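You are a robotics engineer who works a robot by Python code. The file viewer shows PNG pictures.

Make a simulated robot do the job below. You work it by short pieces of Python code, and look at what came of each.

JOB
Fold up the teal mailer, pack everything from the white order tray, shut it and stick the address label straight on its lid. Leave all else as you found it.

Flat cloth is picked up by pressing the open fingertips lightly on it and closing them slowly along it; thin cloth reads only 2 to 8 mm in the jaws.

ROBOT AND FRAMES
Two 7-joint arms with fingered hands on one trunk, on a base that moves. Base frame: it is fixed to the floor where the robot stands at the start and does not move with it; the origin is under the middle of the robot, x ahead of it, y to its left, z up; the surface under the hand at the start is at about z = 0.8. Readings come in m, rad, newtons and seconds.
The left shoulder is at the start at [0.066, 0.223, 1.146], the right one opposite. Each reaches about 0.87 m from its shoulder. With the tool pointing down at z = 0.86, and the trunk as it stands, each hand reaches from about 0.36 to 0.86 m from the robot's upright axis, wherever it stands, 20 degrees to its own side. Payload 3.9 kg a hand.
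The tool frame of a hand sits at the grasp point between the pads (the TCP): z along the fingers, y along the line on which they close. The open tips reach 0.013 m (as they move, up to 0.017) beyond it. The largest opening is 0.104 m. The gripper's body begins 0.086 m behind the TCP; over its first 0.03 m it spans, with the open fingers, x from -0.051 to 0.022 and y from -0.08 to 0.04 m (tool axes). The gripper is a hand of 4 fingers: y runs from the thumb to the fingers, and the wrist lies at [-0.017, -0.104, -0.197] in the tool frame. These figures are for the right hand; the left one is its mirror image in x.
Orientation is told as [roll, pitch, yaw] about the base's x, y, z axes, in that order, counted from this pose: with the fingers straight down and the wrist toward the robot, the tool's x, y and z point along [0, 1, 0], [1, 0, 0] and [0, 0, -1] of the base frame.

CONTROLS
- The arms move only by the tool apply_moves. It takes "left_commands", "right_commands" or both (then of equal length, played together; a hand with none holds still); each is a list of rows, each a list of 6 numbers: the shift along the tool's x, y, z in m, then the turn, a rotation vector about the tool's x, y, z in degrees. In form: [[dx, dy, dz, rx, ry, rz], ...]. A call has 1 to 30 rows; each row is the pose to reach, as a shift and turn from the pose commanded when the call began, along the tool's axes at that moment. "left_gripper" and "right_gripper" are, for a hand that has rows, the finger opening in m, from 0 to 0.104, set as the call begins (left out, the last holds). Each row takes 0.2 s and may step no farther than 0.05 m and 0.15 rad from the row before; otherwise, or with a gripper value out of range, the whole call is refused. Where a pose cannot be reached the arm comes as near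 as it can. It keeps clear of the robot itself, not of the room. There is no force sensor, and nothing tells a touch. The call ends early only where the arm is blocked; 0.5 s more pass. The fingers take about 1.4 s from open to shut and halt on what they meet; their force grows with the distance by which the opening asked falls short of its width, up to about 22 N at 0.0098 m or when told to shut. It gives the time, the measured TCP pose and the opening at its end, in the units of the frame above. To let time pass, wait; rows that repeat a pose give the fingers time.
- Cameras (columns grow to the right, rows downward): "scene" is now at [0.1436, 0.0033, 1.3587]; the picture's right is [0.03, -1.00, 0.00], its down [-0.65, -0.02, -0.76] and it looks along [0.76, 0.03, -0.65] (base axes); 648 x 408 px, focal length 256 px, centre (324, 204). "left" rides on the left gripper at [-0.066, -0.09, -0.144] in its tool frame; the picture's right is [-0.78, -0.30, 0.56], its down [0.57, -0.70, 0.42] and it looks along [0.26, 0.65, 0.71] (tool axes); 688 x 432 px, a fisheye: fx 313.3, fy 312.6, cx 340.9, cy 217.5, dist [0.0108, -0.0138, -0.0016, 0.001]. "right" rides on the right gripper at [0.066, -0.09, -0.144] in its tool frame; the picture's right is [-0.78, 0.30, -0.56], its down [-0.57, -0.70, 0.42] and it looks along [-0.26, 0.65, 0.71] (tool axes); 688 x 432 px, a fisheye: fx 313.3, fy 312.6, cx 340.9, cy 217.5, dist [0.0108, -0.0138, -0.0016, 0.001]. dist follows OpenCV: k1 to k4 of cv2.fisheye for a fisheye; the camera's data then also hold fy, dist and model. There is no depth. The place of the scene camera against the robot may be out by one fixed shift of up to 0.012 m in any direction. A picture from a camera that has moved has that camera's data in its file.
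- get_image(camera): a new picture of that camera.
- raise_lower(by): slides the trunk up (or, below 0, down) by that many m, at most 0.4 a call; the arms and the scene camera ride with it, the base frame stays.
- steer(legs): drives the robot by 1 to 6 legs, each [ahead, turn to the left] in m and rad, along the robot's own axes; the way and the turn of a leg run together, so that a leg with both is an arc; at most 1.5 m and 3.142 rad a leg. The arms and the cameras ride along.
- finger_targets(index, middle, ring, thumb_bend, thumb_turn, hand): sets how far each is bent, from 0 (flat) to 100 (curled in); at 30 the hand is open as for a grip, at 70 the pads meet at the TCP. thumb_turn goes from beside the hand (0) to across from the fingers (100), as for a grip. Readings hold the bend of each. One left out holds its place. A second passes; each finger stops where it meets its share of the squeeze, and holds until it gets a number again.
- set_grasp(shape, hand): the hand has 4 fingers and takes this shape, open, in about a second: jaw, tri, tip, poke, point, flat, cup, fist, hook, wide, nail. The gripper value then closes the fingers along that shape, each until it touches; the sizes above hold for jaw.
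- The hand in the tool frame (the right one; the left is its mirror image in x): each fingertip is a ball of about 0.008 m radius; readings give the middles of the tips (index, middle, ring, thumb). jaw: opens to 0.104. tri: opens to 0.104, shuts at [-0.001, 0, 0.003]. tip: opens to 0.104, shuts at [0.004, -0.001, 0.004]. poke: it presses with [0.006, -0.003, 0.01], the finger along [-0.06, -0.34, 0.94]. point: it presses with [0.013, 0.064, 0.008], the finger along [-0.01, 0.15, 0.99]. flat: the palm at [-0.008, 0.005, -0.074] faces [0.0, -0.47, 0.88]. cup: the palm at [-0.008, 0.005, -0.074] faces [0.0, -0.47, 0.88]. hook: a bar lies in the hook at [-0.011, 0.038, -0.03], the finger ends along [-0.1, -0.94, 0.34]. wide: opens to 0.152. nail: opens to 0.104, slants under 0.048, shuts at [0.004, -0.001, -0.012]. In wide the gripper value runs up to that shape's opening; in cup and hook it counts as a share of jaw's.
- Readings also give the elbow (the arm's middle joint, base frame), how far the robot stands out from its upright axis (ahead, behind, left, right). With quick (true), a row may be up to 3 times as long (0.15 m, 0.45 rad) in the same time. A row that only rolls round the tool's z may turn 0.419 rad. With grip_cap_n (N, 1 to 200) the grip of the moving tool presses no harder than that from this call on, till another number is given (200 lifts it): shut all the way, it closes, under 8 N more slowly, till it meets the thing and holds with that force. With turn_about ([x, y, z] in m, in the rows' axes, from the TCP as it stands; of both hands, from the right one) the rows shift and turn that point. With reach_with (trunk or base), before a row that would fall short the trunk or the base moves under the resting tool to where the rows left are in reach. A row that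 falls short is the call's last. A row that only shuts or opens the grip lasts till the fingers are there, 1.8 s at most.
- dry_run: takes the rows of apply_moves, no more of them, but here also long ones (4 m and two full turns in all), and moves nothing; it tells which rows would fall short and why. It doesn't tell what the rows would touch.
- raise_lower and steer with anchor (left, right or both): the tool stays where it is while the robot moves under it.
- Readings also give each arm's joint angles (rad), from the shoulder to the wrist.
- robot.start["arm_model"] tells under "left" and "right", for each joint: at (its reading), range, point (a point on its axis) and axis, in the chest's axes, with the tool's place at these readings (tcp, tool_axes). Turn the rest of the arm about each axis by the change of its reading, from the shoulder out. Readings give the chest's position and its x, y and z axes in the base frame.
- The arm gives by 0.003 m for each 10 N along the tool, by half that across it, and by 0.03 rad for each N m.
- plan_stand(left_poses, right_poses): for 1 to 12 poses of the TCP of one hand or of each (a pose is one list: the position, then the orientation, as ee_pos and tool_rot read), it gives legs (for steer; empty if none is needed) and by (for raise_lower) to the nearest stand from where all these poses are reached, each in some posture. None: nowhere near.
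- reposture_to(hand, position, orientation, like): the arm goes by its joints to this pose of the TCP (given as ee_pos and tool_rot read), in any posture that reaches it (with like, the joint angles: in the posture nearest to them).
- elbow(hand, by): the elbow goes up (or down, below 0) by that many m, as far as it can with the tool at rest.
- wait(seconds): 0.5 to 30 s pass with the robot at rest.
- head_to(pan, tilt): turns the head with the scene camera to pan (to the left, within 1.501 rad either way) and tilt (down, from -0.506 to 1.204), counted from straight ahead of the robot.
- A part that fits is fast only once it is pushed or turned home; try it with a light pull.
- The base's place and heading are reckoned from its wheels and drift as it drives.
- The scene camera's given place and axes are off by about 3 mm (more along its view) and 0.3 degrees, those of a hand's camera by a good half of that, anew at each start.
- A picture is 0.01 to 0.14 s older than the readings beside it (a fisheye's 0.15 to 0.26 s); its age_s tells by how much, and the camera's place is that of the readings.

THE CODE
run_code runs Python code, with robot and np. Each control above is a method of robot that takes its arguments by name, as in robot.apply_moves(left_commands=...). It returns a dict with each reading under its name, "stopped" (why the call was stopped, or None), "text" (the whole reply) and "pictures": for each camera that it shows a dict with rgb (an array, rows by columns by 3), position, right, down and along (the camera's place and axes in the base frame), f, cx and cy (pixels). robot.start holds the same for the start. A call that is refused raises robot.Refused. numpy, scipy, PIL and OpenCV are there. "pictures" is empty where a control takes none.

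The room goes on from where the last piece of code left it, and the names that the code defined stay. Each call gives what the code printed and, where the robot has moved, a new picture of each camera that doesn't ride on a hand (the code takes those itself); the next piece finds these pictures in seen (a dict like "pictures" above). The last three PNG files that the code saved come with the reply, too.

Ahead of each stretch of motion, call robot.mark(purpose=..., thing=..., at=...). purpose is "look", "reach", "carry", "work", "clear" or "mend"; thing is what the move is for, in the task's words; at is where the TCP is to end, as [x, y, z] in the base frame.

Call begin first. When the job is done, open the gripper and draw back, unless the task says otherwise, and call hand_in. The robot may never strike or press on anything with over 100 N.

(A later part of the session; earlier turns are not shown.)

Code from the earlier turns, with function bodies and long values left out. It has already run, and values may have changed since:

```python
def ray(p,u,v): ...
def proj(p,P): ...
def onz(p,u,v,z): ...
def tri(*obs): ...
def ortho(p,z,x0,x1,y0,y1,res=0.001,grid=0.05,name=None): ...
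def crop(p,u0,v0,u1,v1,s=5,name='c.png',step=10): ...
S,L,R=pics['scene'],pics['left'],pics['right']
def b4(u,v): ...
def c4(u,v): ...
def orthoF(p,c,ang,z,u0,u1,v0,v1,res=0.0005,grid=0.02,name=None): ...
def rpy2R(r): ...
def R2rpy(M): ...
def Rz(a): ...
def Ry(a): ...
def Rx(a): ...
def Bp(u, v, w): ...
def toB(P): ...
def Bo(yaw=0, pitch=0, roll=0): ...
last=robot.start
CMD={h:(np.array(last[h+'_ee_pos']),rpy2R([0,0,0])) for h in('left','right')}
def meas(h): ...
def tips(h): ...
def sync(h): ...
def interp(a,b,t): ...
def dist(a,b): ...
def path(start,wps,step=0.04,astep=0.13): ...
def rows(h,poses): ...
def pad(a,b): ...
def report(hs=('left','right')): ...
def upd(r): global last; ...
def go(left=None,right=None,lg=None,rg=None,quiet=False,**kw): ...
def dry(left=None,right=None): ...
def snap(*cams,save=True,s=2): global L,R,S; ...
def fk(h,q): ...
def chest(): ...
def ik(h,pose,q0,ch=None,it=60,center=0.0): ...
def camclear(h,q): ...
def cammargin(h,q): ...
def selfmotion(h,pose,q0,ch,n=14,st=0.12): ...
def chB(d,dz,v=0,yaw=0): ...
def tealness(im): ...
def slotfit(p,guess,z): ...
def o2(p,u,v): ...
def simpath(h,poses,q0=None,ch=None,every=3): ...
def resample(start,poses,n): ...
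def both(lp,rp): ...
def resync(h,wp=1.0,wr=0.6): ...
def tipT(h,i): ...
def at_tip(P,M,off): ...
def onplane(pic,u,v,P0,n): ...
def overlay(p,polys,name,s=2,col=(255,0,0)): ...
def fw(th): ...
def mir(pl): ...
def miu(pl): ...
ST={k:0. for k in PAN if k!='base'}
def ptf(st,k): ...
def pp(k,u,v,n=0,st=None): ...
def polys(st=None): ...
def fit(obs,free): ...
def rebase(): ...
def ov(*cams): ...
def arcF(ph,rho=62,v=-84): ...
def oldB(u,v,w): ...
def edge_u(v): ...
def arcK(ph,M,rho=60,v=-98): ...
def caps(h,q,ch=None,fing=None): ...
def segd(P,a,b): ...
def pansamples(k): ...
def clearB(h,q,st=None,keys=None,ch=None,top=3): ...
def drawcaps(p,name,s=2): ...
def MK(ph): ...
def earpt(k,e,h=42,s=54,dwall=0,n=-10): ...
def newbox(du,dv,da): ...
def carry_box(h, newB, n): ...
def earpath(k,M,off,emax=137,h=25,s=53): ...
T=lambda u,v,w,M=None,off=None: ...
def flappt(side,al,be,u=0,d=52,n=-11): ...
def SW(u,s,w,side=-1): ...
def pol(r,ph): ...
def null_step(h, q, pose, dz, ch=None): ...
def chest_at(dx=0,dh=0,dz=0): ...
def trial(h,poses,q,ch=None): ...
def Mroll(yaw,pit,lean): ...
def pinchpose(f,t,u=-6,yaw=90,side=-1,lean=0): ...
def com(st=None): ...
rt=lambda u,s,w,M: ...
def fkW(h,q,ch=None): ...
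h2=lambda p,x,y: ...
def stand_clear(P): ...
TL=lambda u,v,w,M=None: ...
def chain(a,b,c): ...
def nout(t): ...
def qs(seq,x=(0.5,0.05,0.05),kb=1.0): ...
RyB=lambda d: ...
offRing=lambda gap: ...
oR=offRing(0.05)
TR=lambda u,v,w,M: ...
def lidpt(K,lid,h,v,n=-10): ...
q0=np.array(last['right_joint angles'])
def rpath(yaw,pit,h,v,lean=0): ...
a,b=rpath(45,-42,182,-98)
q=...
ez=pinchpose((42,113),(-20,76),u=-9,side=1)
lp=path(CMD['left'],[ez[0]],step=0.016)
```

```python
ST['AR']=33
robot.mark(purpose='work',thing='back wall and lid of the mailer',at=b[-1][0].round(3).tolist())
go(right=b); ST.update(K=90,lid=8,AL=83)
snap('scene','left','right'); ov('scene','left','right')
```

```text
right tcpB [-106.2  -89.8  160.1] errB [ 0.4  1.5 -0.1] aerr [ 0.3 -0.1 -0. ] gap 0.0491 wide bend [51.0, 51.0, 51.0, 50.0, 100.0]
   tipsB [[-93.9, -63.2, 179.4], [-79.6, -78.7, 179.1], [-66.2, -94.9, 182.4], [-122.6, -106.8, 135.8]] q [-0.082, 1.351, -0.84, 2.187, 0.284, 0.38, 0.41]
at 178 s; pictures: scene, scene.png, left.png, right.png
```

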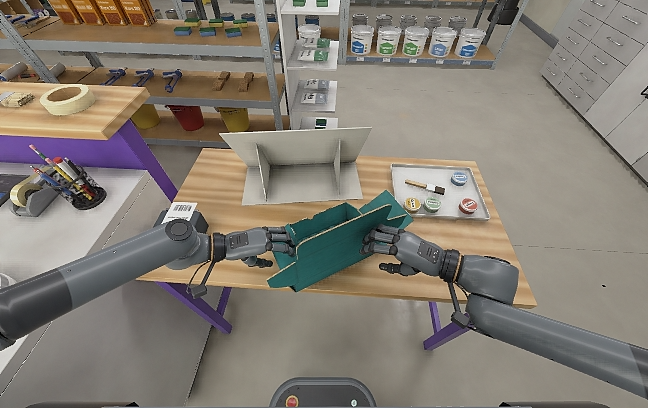

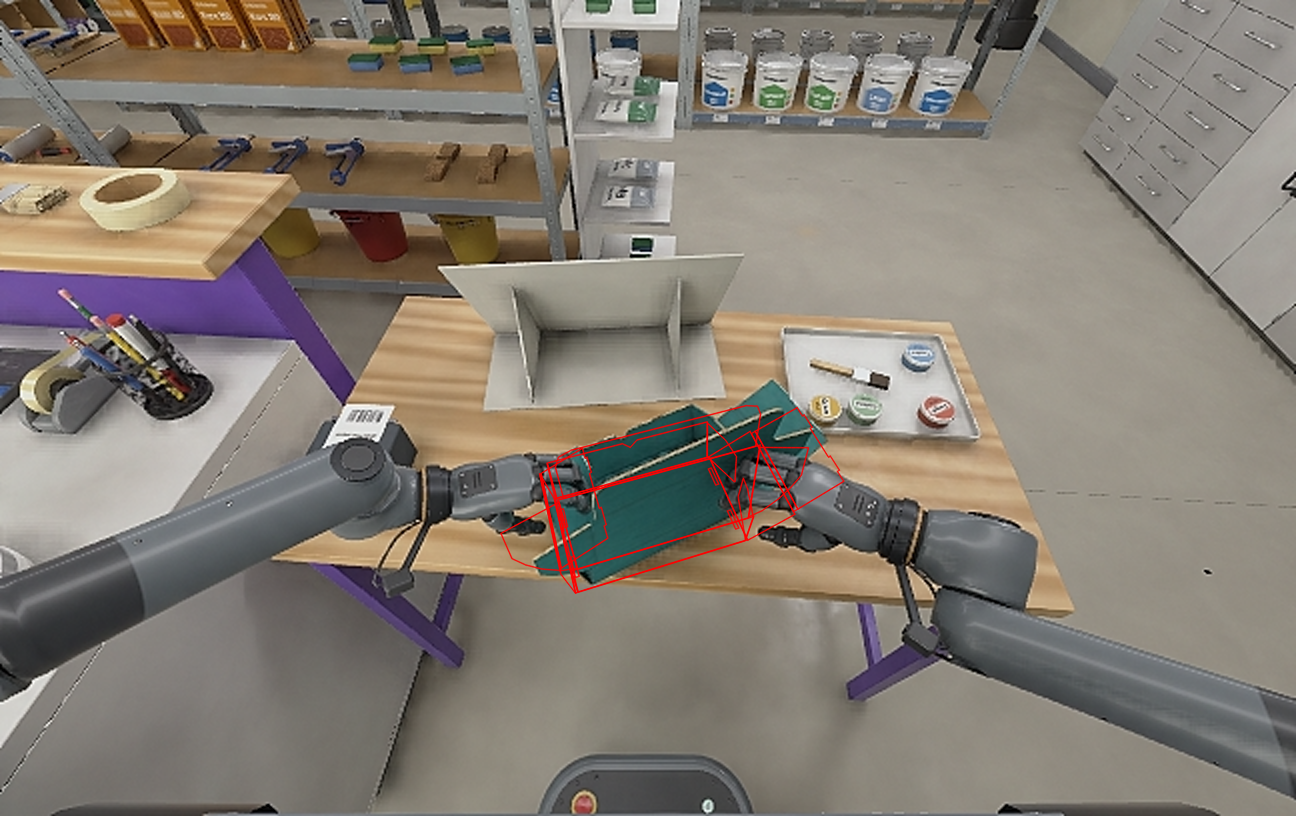

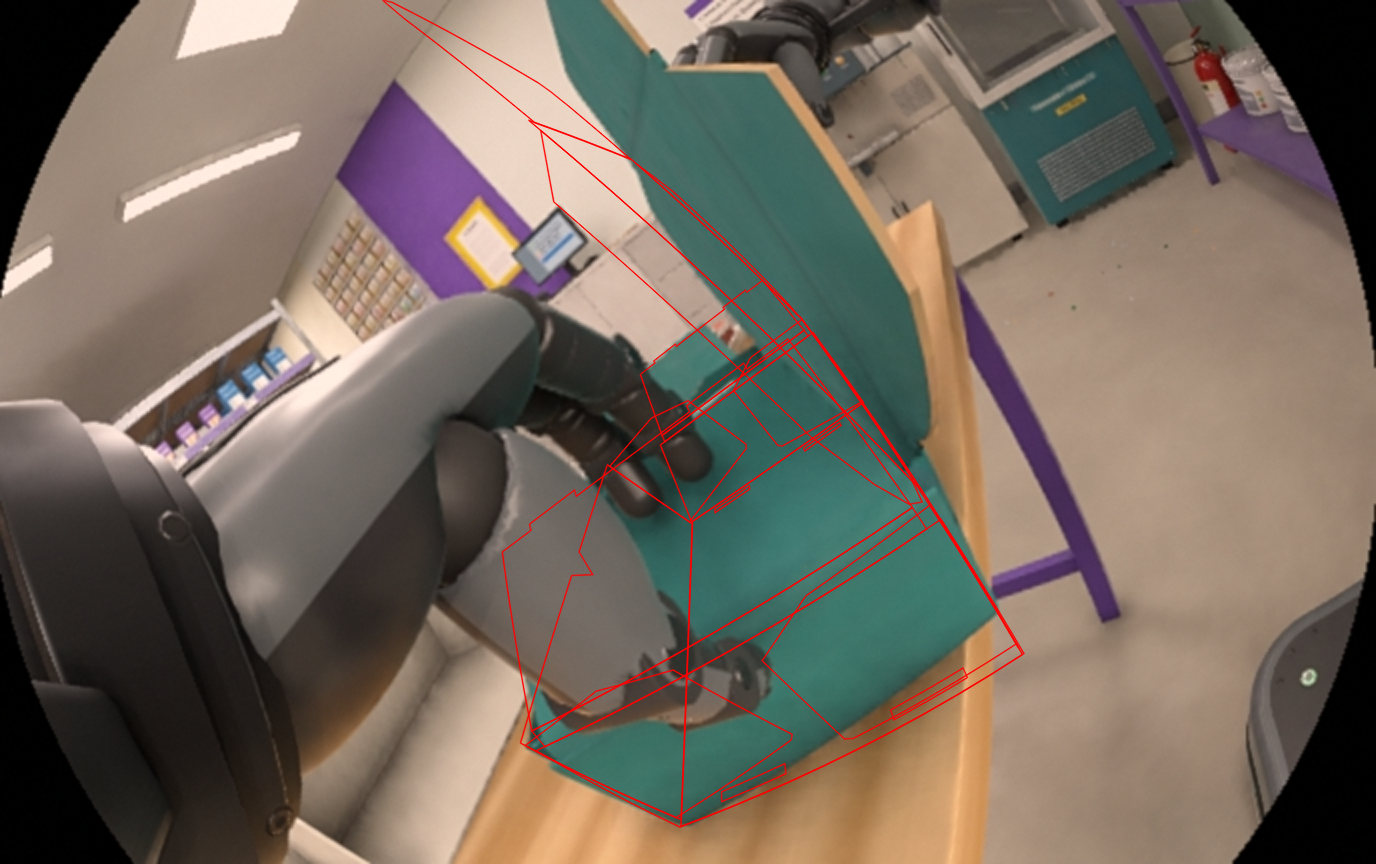

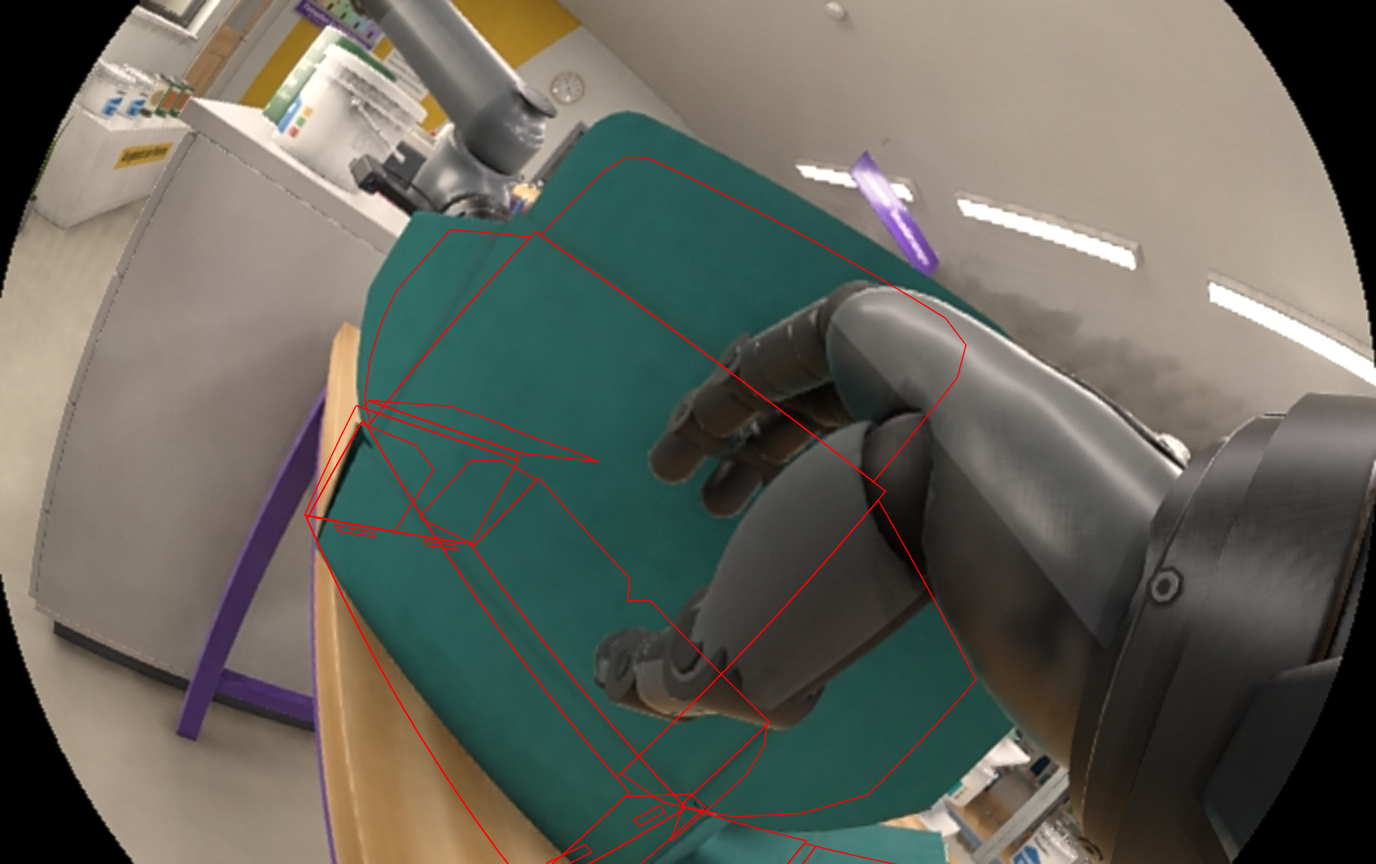

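```python
ST.update(da=9,du=20,K=81,lid=2)
obs=[(L,(996,612),'AL',(-74,124.5)),(L,(550,766),'AL',(74,201)),(L,(683,822),'AL',(74,124.5)),(L,(922,452),'K',(-148.5,121)),(L,(775,65),'DL',(-261,179)),(L,(912,292),'DL',(-210,179)),(L,(657,51),'lid',(-290,113.5)),(L,(933,493),'AL',(-74,201)),(L,(762,352),'CL',(-66.5,280)),
(R,(318,538),'base',(-74,124.5)),(R,(413,212),'DL',(-261,179)),(R,(361,422),'AL',(-74,201)),(R,(942,832),'CR',(66.5,-280)),
(S,(591,584),'base',(-74,124.5)),(S,(693,404),'F',(148,-121)),(S,(773,380),'CR',(66.5,-280)),(S,(828,441),'CR',(-66.5,-280)),(S,(535,562),'DL',(-261,179))]
fit(obs,['du','dv','da','K','lid','AL','CL','AR','F'])
rebase(); ov('scene','left','right'); report()
```

```text
{'du': 20.6, 'dv': -10.5, 'da': 9.4, 'K': 83.5, 'lid': 1.5, 'AL': 76.2, 'CL': 47.8, 'AR': 32.4, 'F': 77.3} res [0.3 4.2 2.  2.1 4.4 1.2 3.2 1.3 2.5 2.1 2.6 0.3 0.3 1.3 0.5 1.6 1.6 0.6]
{'c': array([ 0.59338578, -0.13854542]), 'a': 42.09306233574066, 'z': 0.8035}
left tcpB [ -7.1 127.9  97. ] errB [ 1.6 -0.8 -0.1] aerr [ 0.  -0.  -0.2] gap 0.0522 jaw bend [50.0, 50.0, 50.0, 50.0, 100.0]
   tipsB [[-22.0, 99.0, 111.2], [-1.2, 95.2, 111.2], [19.9, 94.0, 114.7], [-2.5, 156.6, 76.4]] q [0.192, 1.182, -0.721, 2.037, 2.203, -0.485, -1.379]
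right tcpB [-138.1  -57.5  160.1] errB [ 0.7  1.4 -0.1] aerr [ 0.3 -0.1 -0. ] gap 0.0491 wide bend [51.0, 51.0, 51.0, 50.0, 100.0]
   tipsB [[-121.6, -33.2, 179.4], [-110.1, -50.9, 179.1], [-99.5, -69.0, 182.4], [-157.1, -71.5, 135.8]] q [-0.082, 1.351, -0.84, 2.187, 0.284, 0.38, 0.41]
at 178 s; pictures: scene.png, left.png, right.png
```

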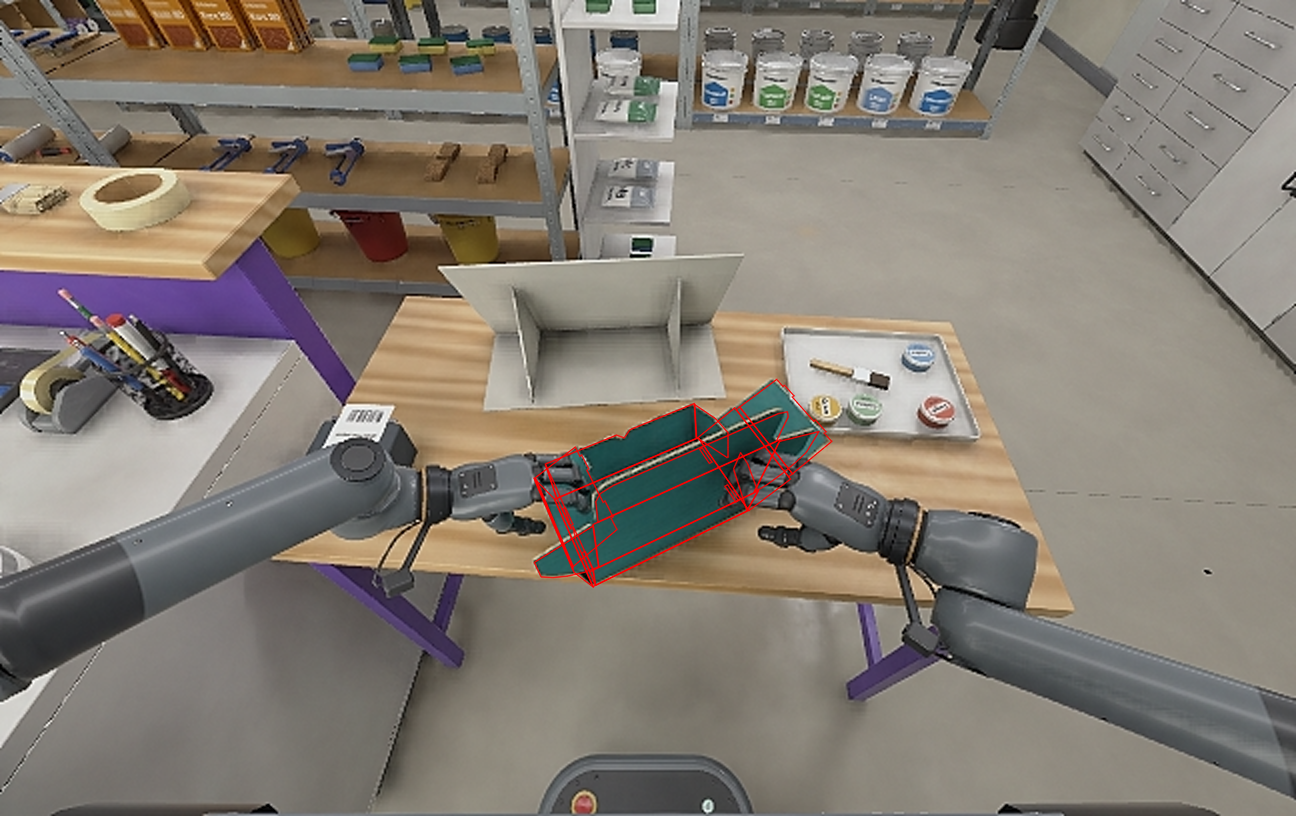

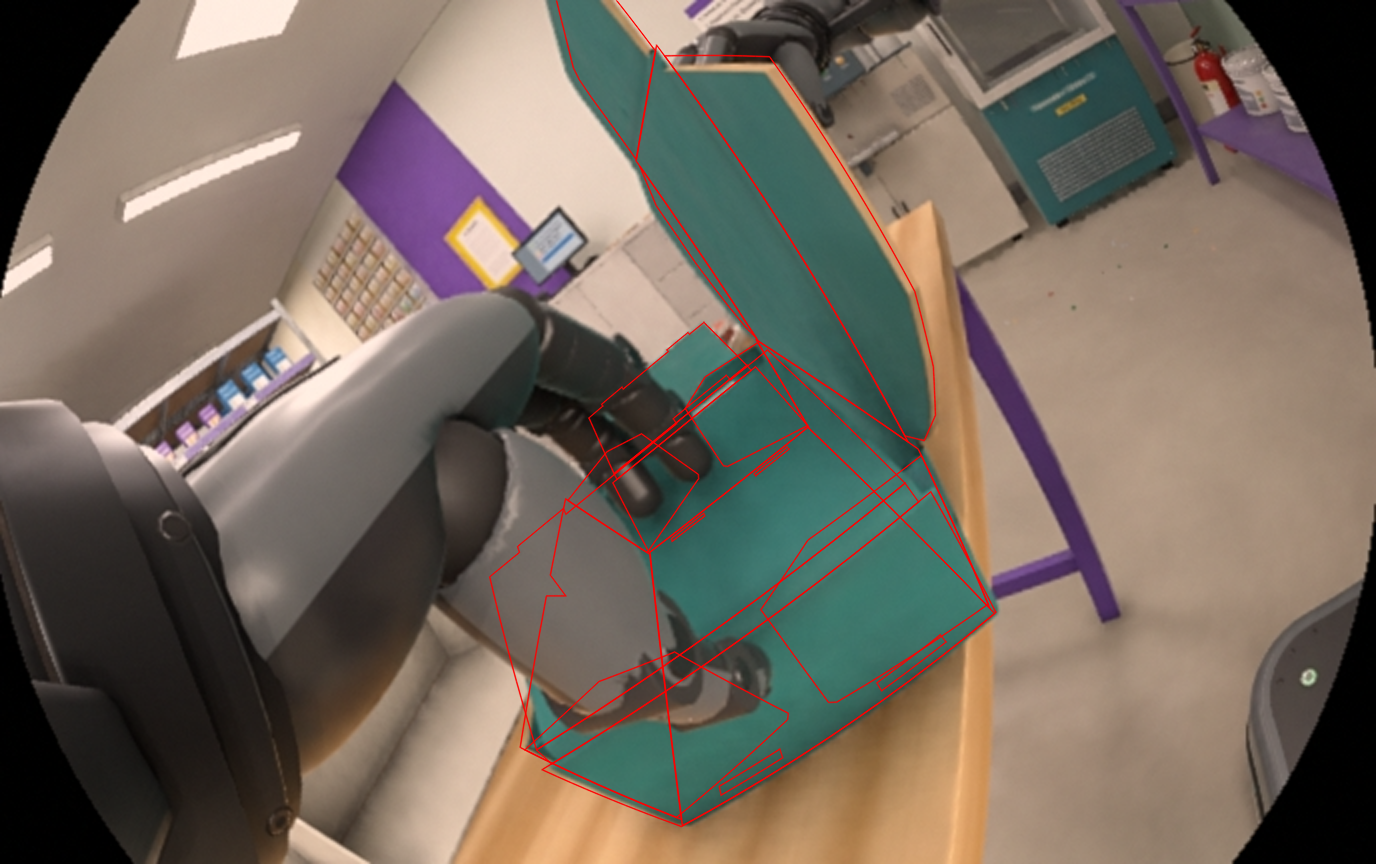

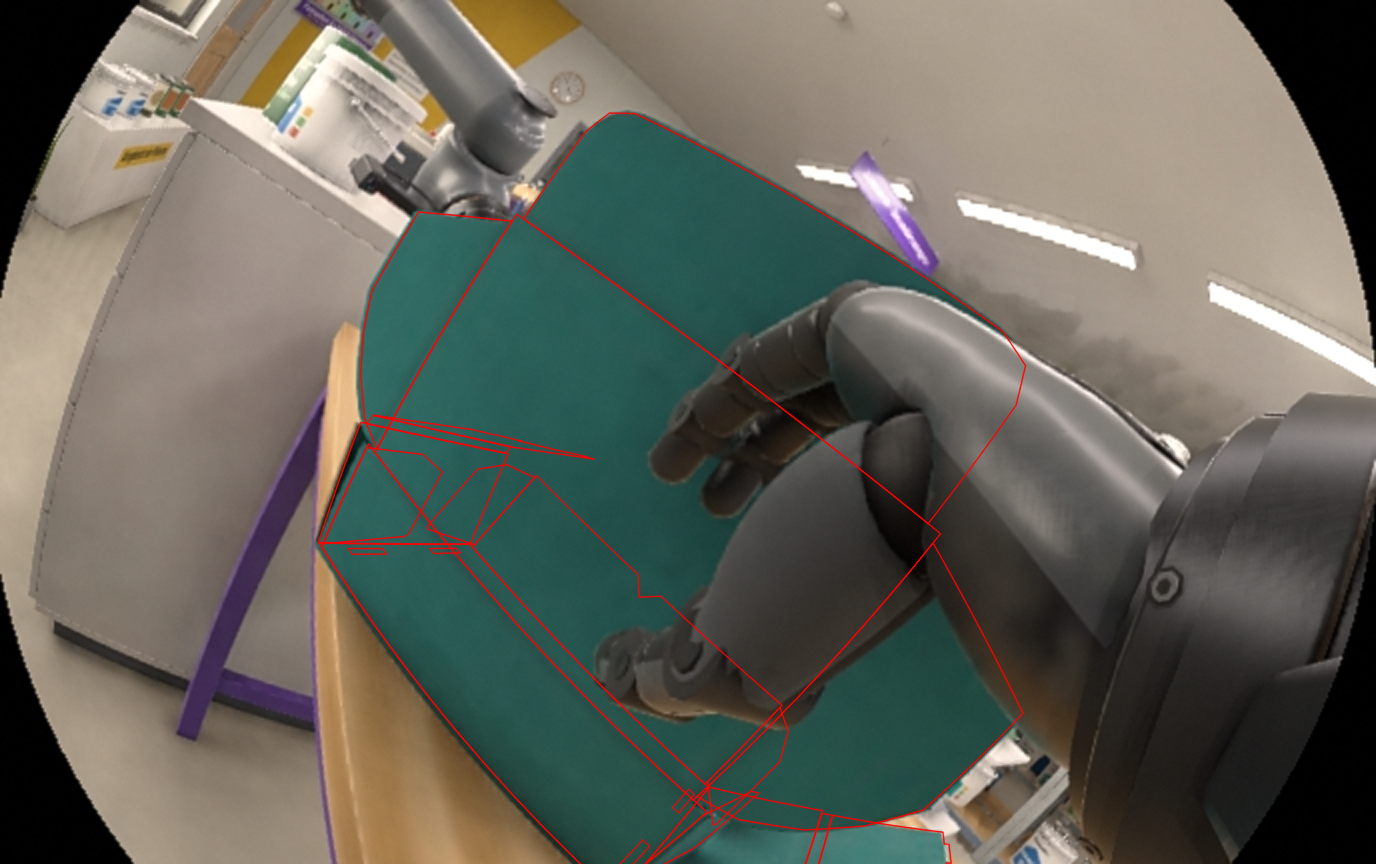

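```python
PP=[((43,99),(-20,66)),((49,83),(-15,55))]
PZ=[pinchpose(f,t,u=-8,side=1) for f,t in PP]; print([round(p_[1],3) for p_ in PZ])
robot.mark(purpose='work',thing='left side flap of the mailer',at=PZ[1][0][0].round(3).tolist())
go(left=path(CMD['left'],[p_[0] for p_ in PZ],step=0.012))
ST.update(AL=90,BL=45,CL=52)
snap('scene','left'); ov('scene','left')
```

```text
[np.float64(0.055), np.float64(0.054)]
left tcpB [ -9.3 108.7  73.5] errB [-1.3  0.   1.8] aerr [-0.3 -0.3 -0.3] gap 0.0532 jaw bend [50.0, 49.0, 50.0, 50.0, 100.0]
   tipsB [[-19.4, 76.3, 83.9], [1.3, 76.2, 83.4], [22.8, 77.7, 87.6], [-9.4, 140.0, 56.5]] q [0.883, 1.278, -1.592, 2.126, 2.047, 0.101, -0.976]
at 179 s; pictures: scene, scene.png, left.png
```

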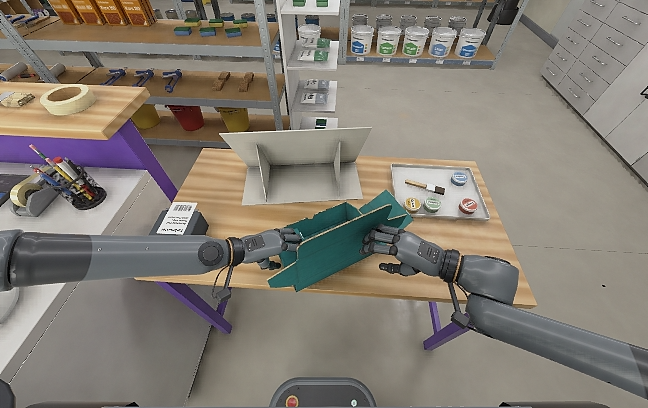

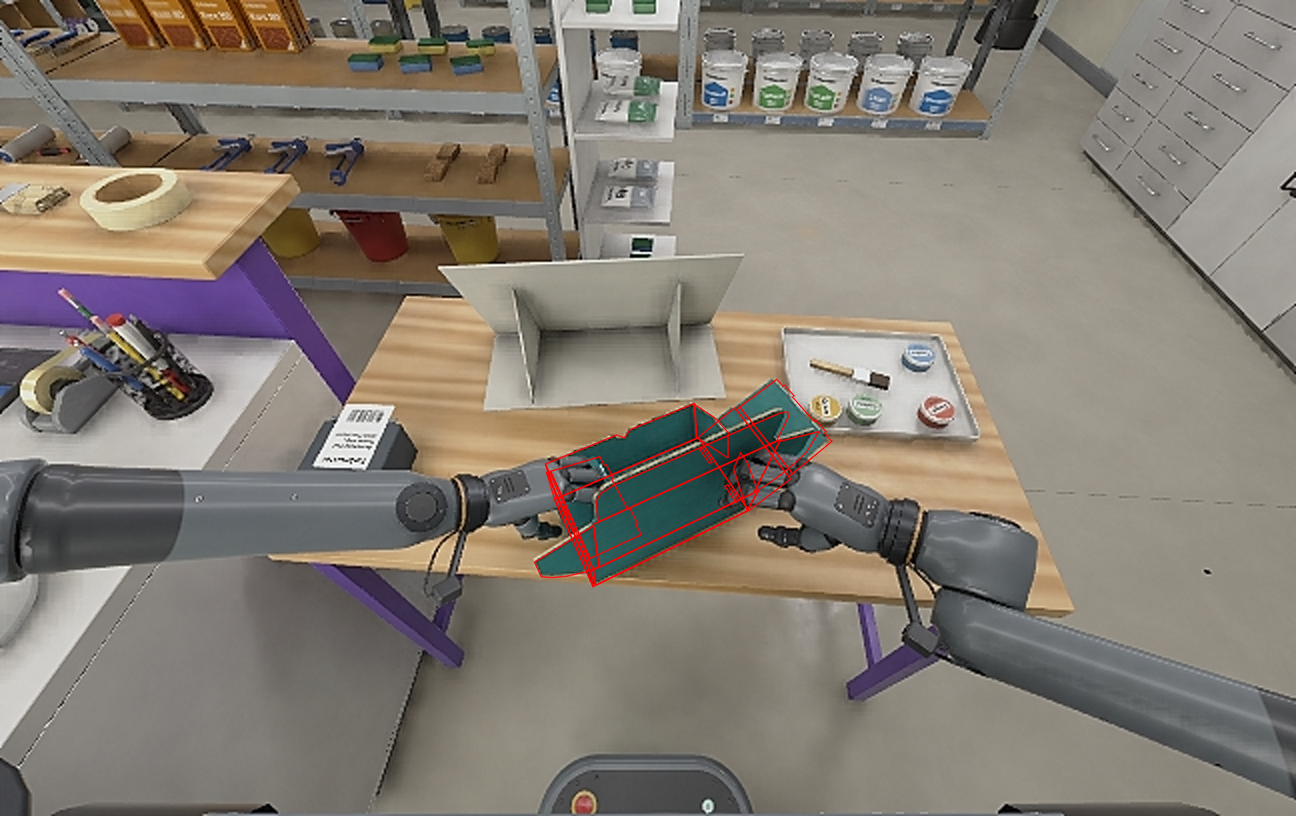

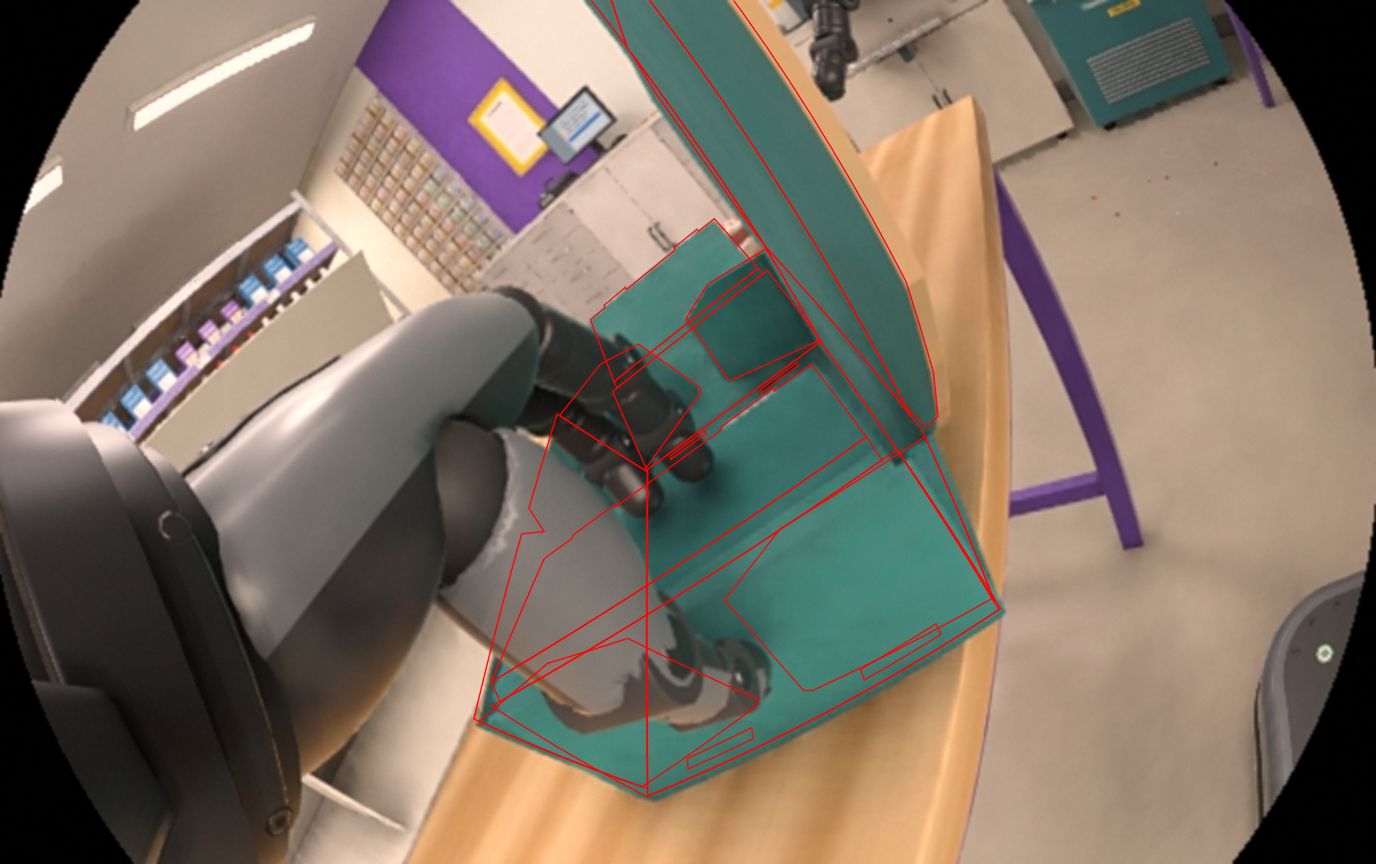

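```python
PP=[((49,65),(-13,49))]
PZ=[pinchpose(f,t,u=-8,side=1) for f,t in PP]; print([round(p_[1],3) for p_ in PZ])
lp=path(CMD['left'],[PZ[0][0]],step=0.006)
cr=toB(CMD['right'][0]); rp=path(CMD['right'],[(Bp(cr[0]+9,cr[1],cr[2]),CMD['right'][1])])
lp,rp=both(lp,rp)
go(left=lp,right=rp,lg=0.048)
ST.update(AL=90,BL=55,CL=62,K=86)
snap('scene','left'); ov('left')
```

```text
[np.float64(0.048)]
left tcpB [ -8.7 107.3  63.2] errB [-0.7  0.1  3.3] aerr [-0.3 -0.1  0.1] gap 0.0476 jaw bend [51.0, 51.0, 52.0, 52.0, 100.0]
   tipsB [[-18.5, 75.4, 66.3], [1.9, 73.8, 67.9], [23.4, 77.0, 71.2], [-8.8, 136.8, 52.5]] q [1.361, 1.126, -2.032, 2.08, 2.475, 0.204, -1.126]
right tcpB [-130.7  -58.6  160.2] errB [-0.9  0.3  0. ] aerr [ 0.3 -0.1 -0. ] gap 0.0499 wide bend [51.0, 51.0, 51.0, 50.0, 100.0]
   tipsB [[-114.1, -34.3, 179.5], [-102.6, -52.0, 179.2], [-92.0, -70.1, 182.5], [-149.6, -72.6, 135.9]] q [-0.04, 1.332, -0.862, 2.166, 0.279, 0.37, 0.428]
at 180 s; pictures: scene, scene.png, left.png
```

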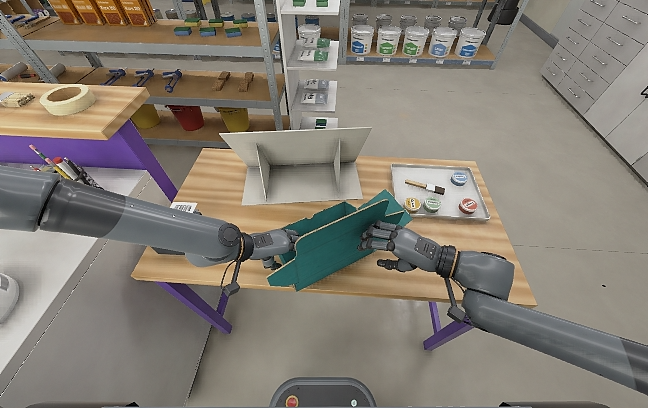

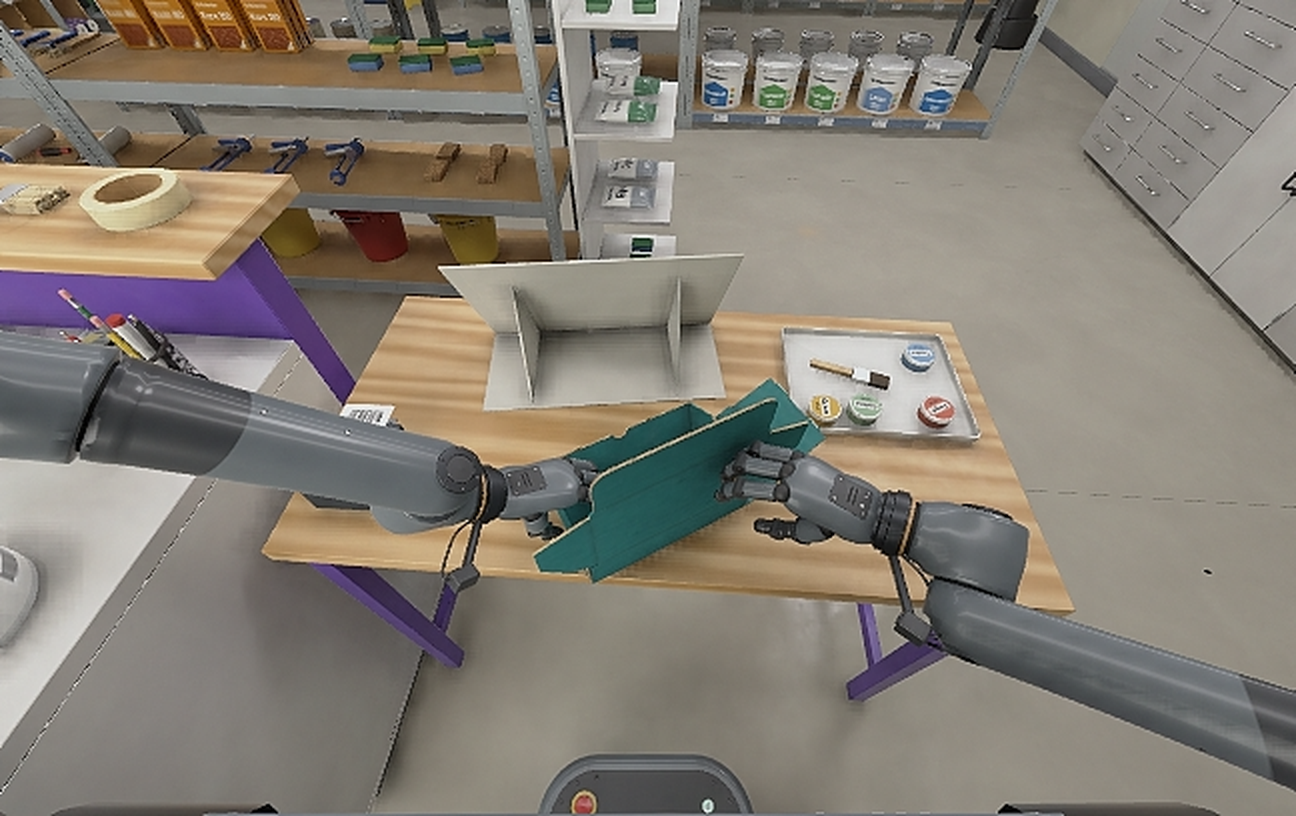

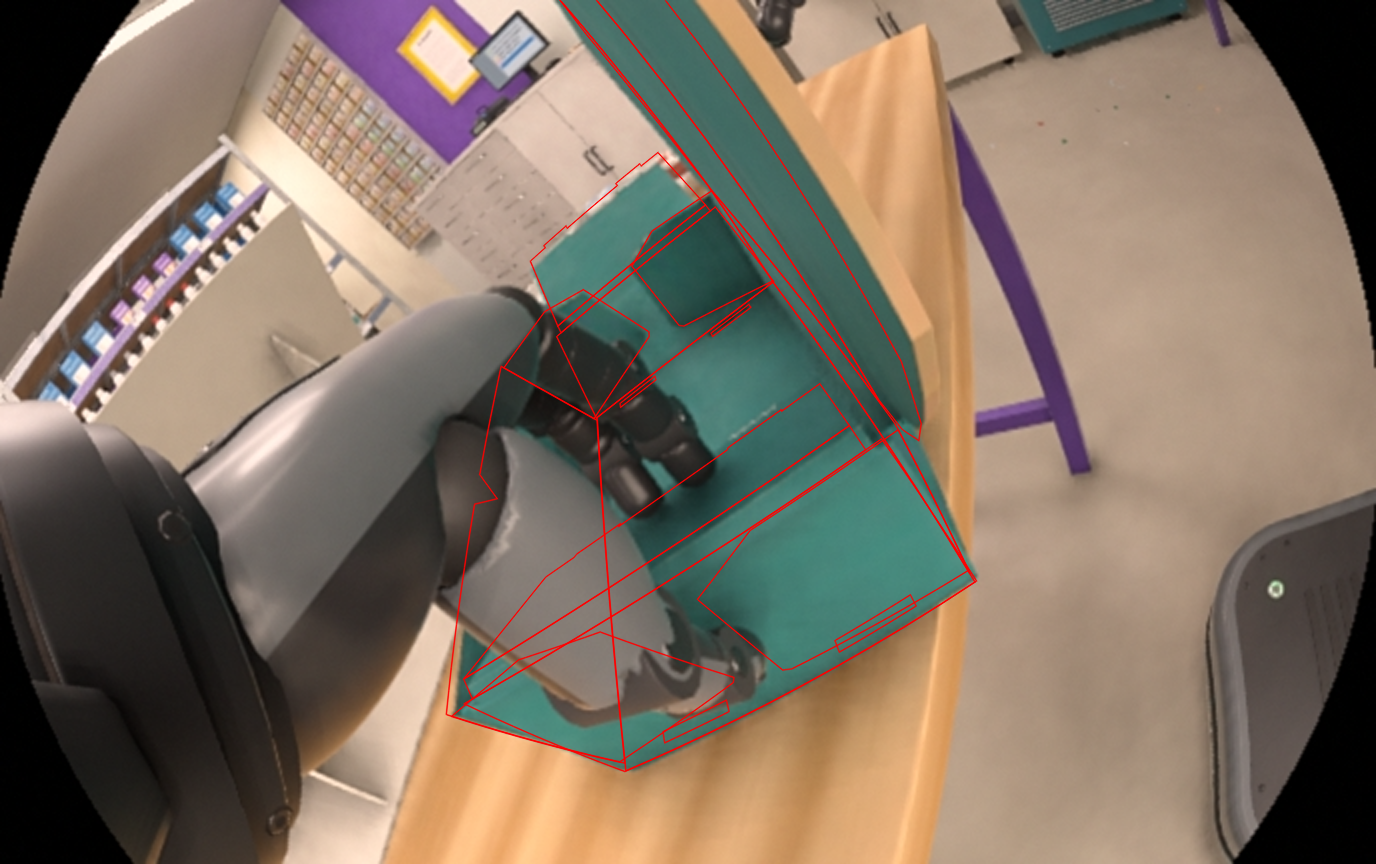

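```python
print(last['left_elbow'])
pz=pinchpose((39,48),(-11,40),u=-8,side=1); print(pz[1:])
go(left=path(CMD['left'],[pz[0]],step=0.005),lg=0.035)
print(last['left_elbow'])
ST.update(AL=90,BL=65,CL=75)
snap('scene','left'); ov('left')
```

```text
[0.2906, 0.2219, 1.3089]
(np.float64(0.034635955604688656), np.float64(-9.090276920822323))
left tcpB [ -8.2 108.9  55.7] errB [-0.2 -2.   8.7] aerr [-0.6 -1.2 -0. ] gap 0.0448 jaw bend [52.0, 51.0, 55.0, 55.0, 100.0]
   tipsB [[-18.3, 77.6, 57.5], [2.7, 75.8, 58.5], [23.7, 81.9, 60.5], [-9.4, 133.4, 49.1]] q [1.496, 1.028, -2.154, 2.049, 2.601, 0.23, -1.145]
[0.3234, 0.1977, 1.3292]
at 182 s; pictures: scene, scene.png, left.png
```

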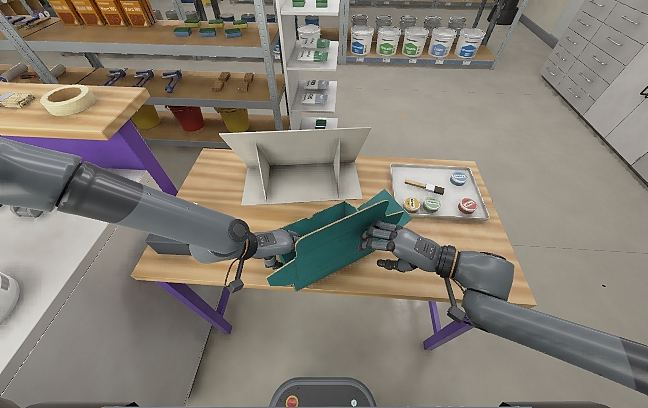

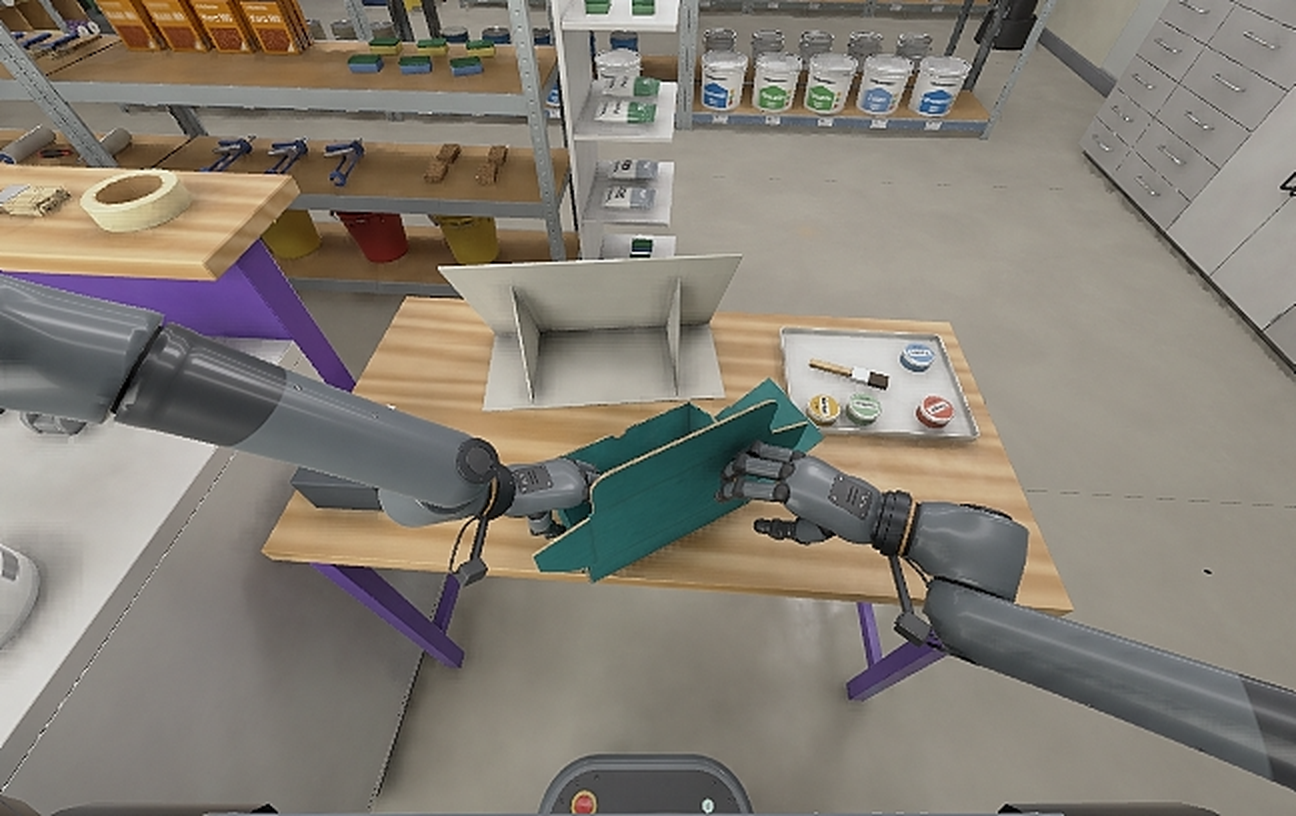

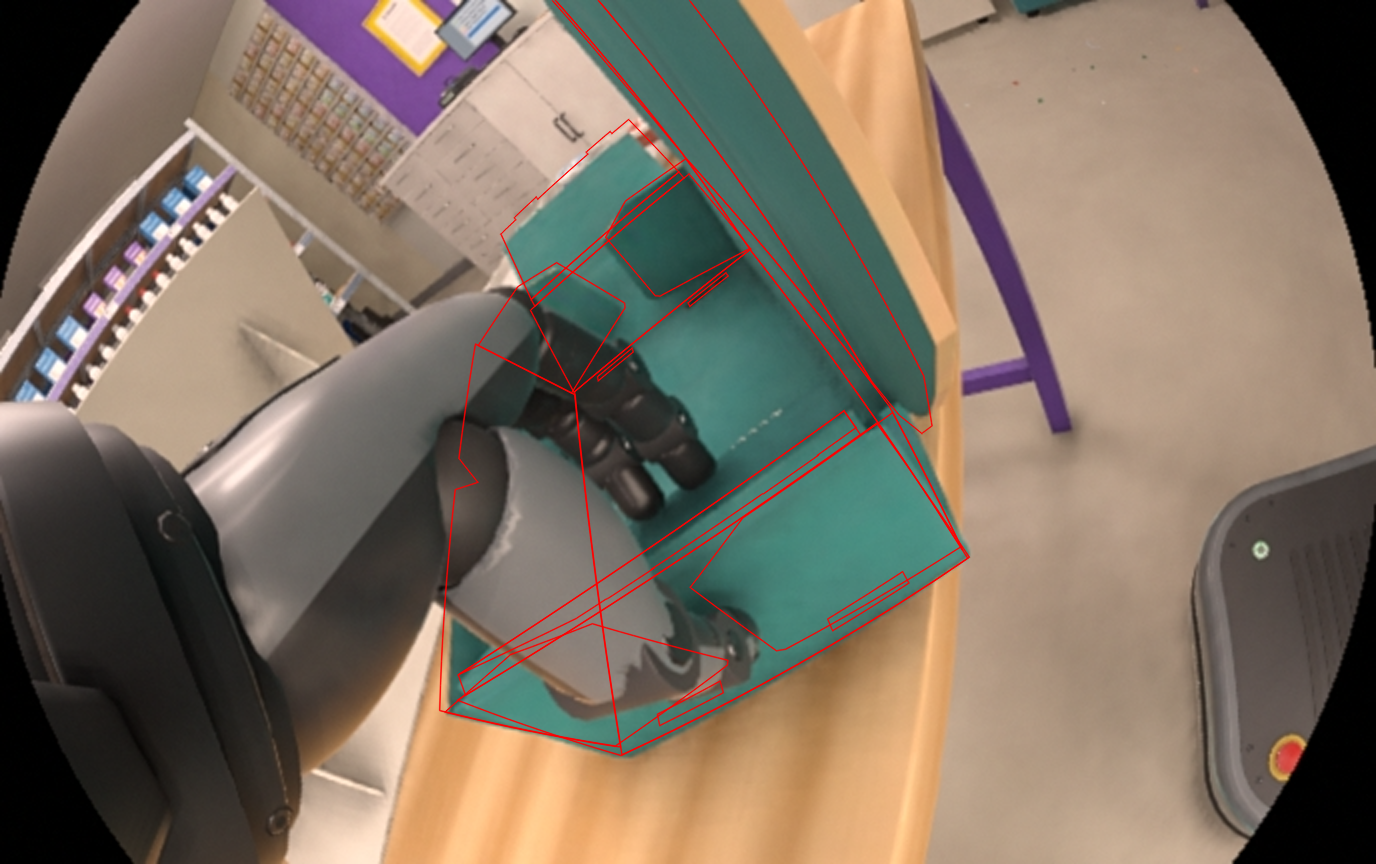

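```python
crop(L,380,170,500,290,9,'a.png'); crop(L,200,270,340,390,8,'b.png'); crop(S,255,185,375,275,10,'c.png')
```

```text
at 182 s; pictures: a.png, b.png, c.png
```

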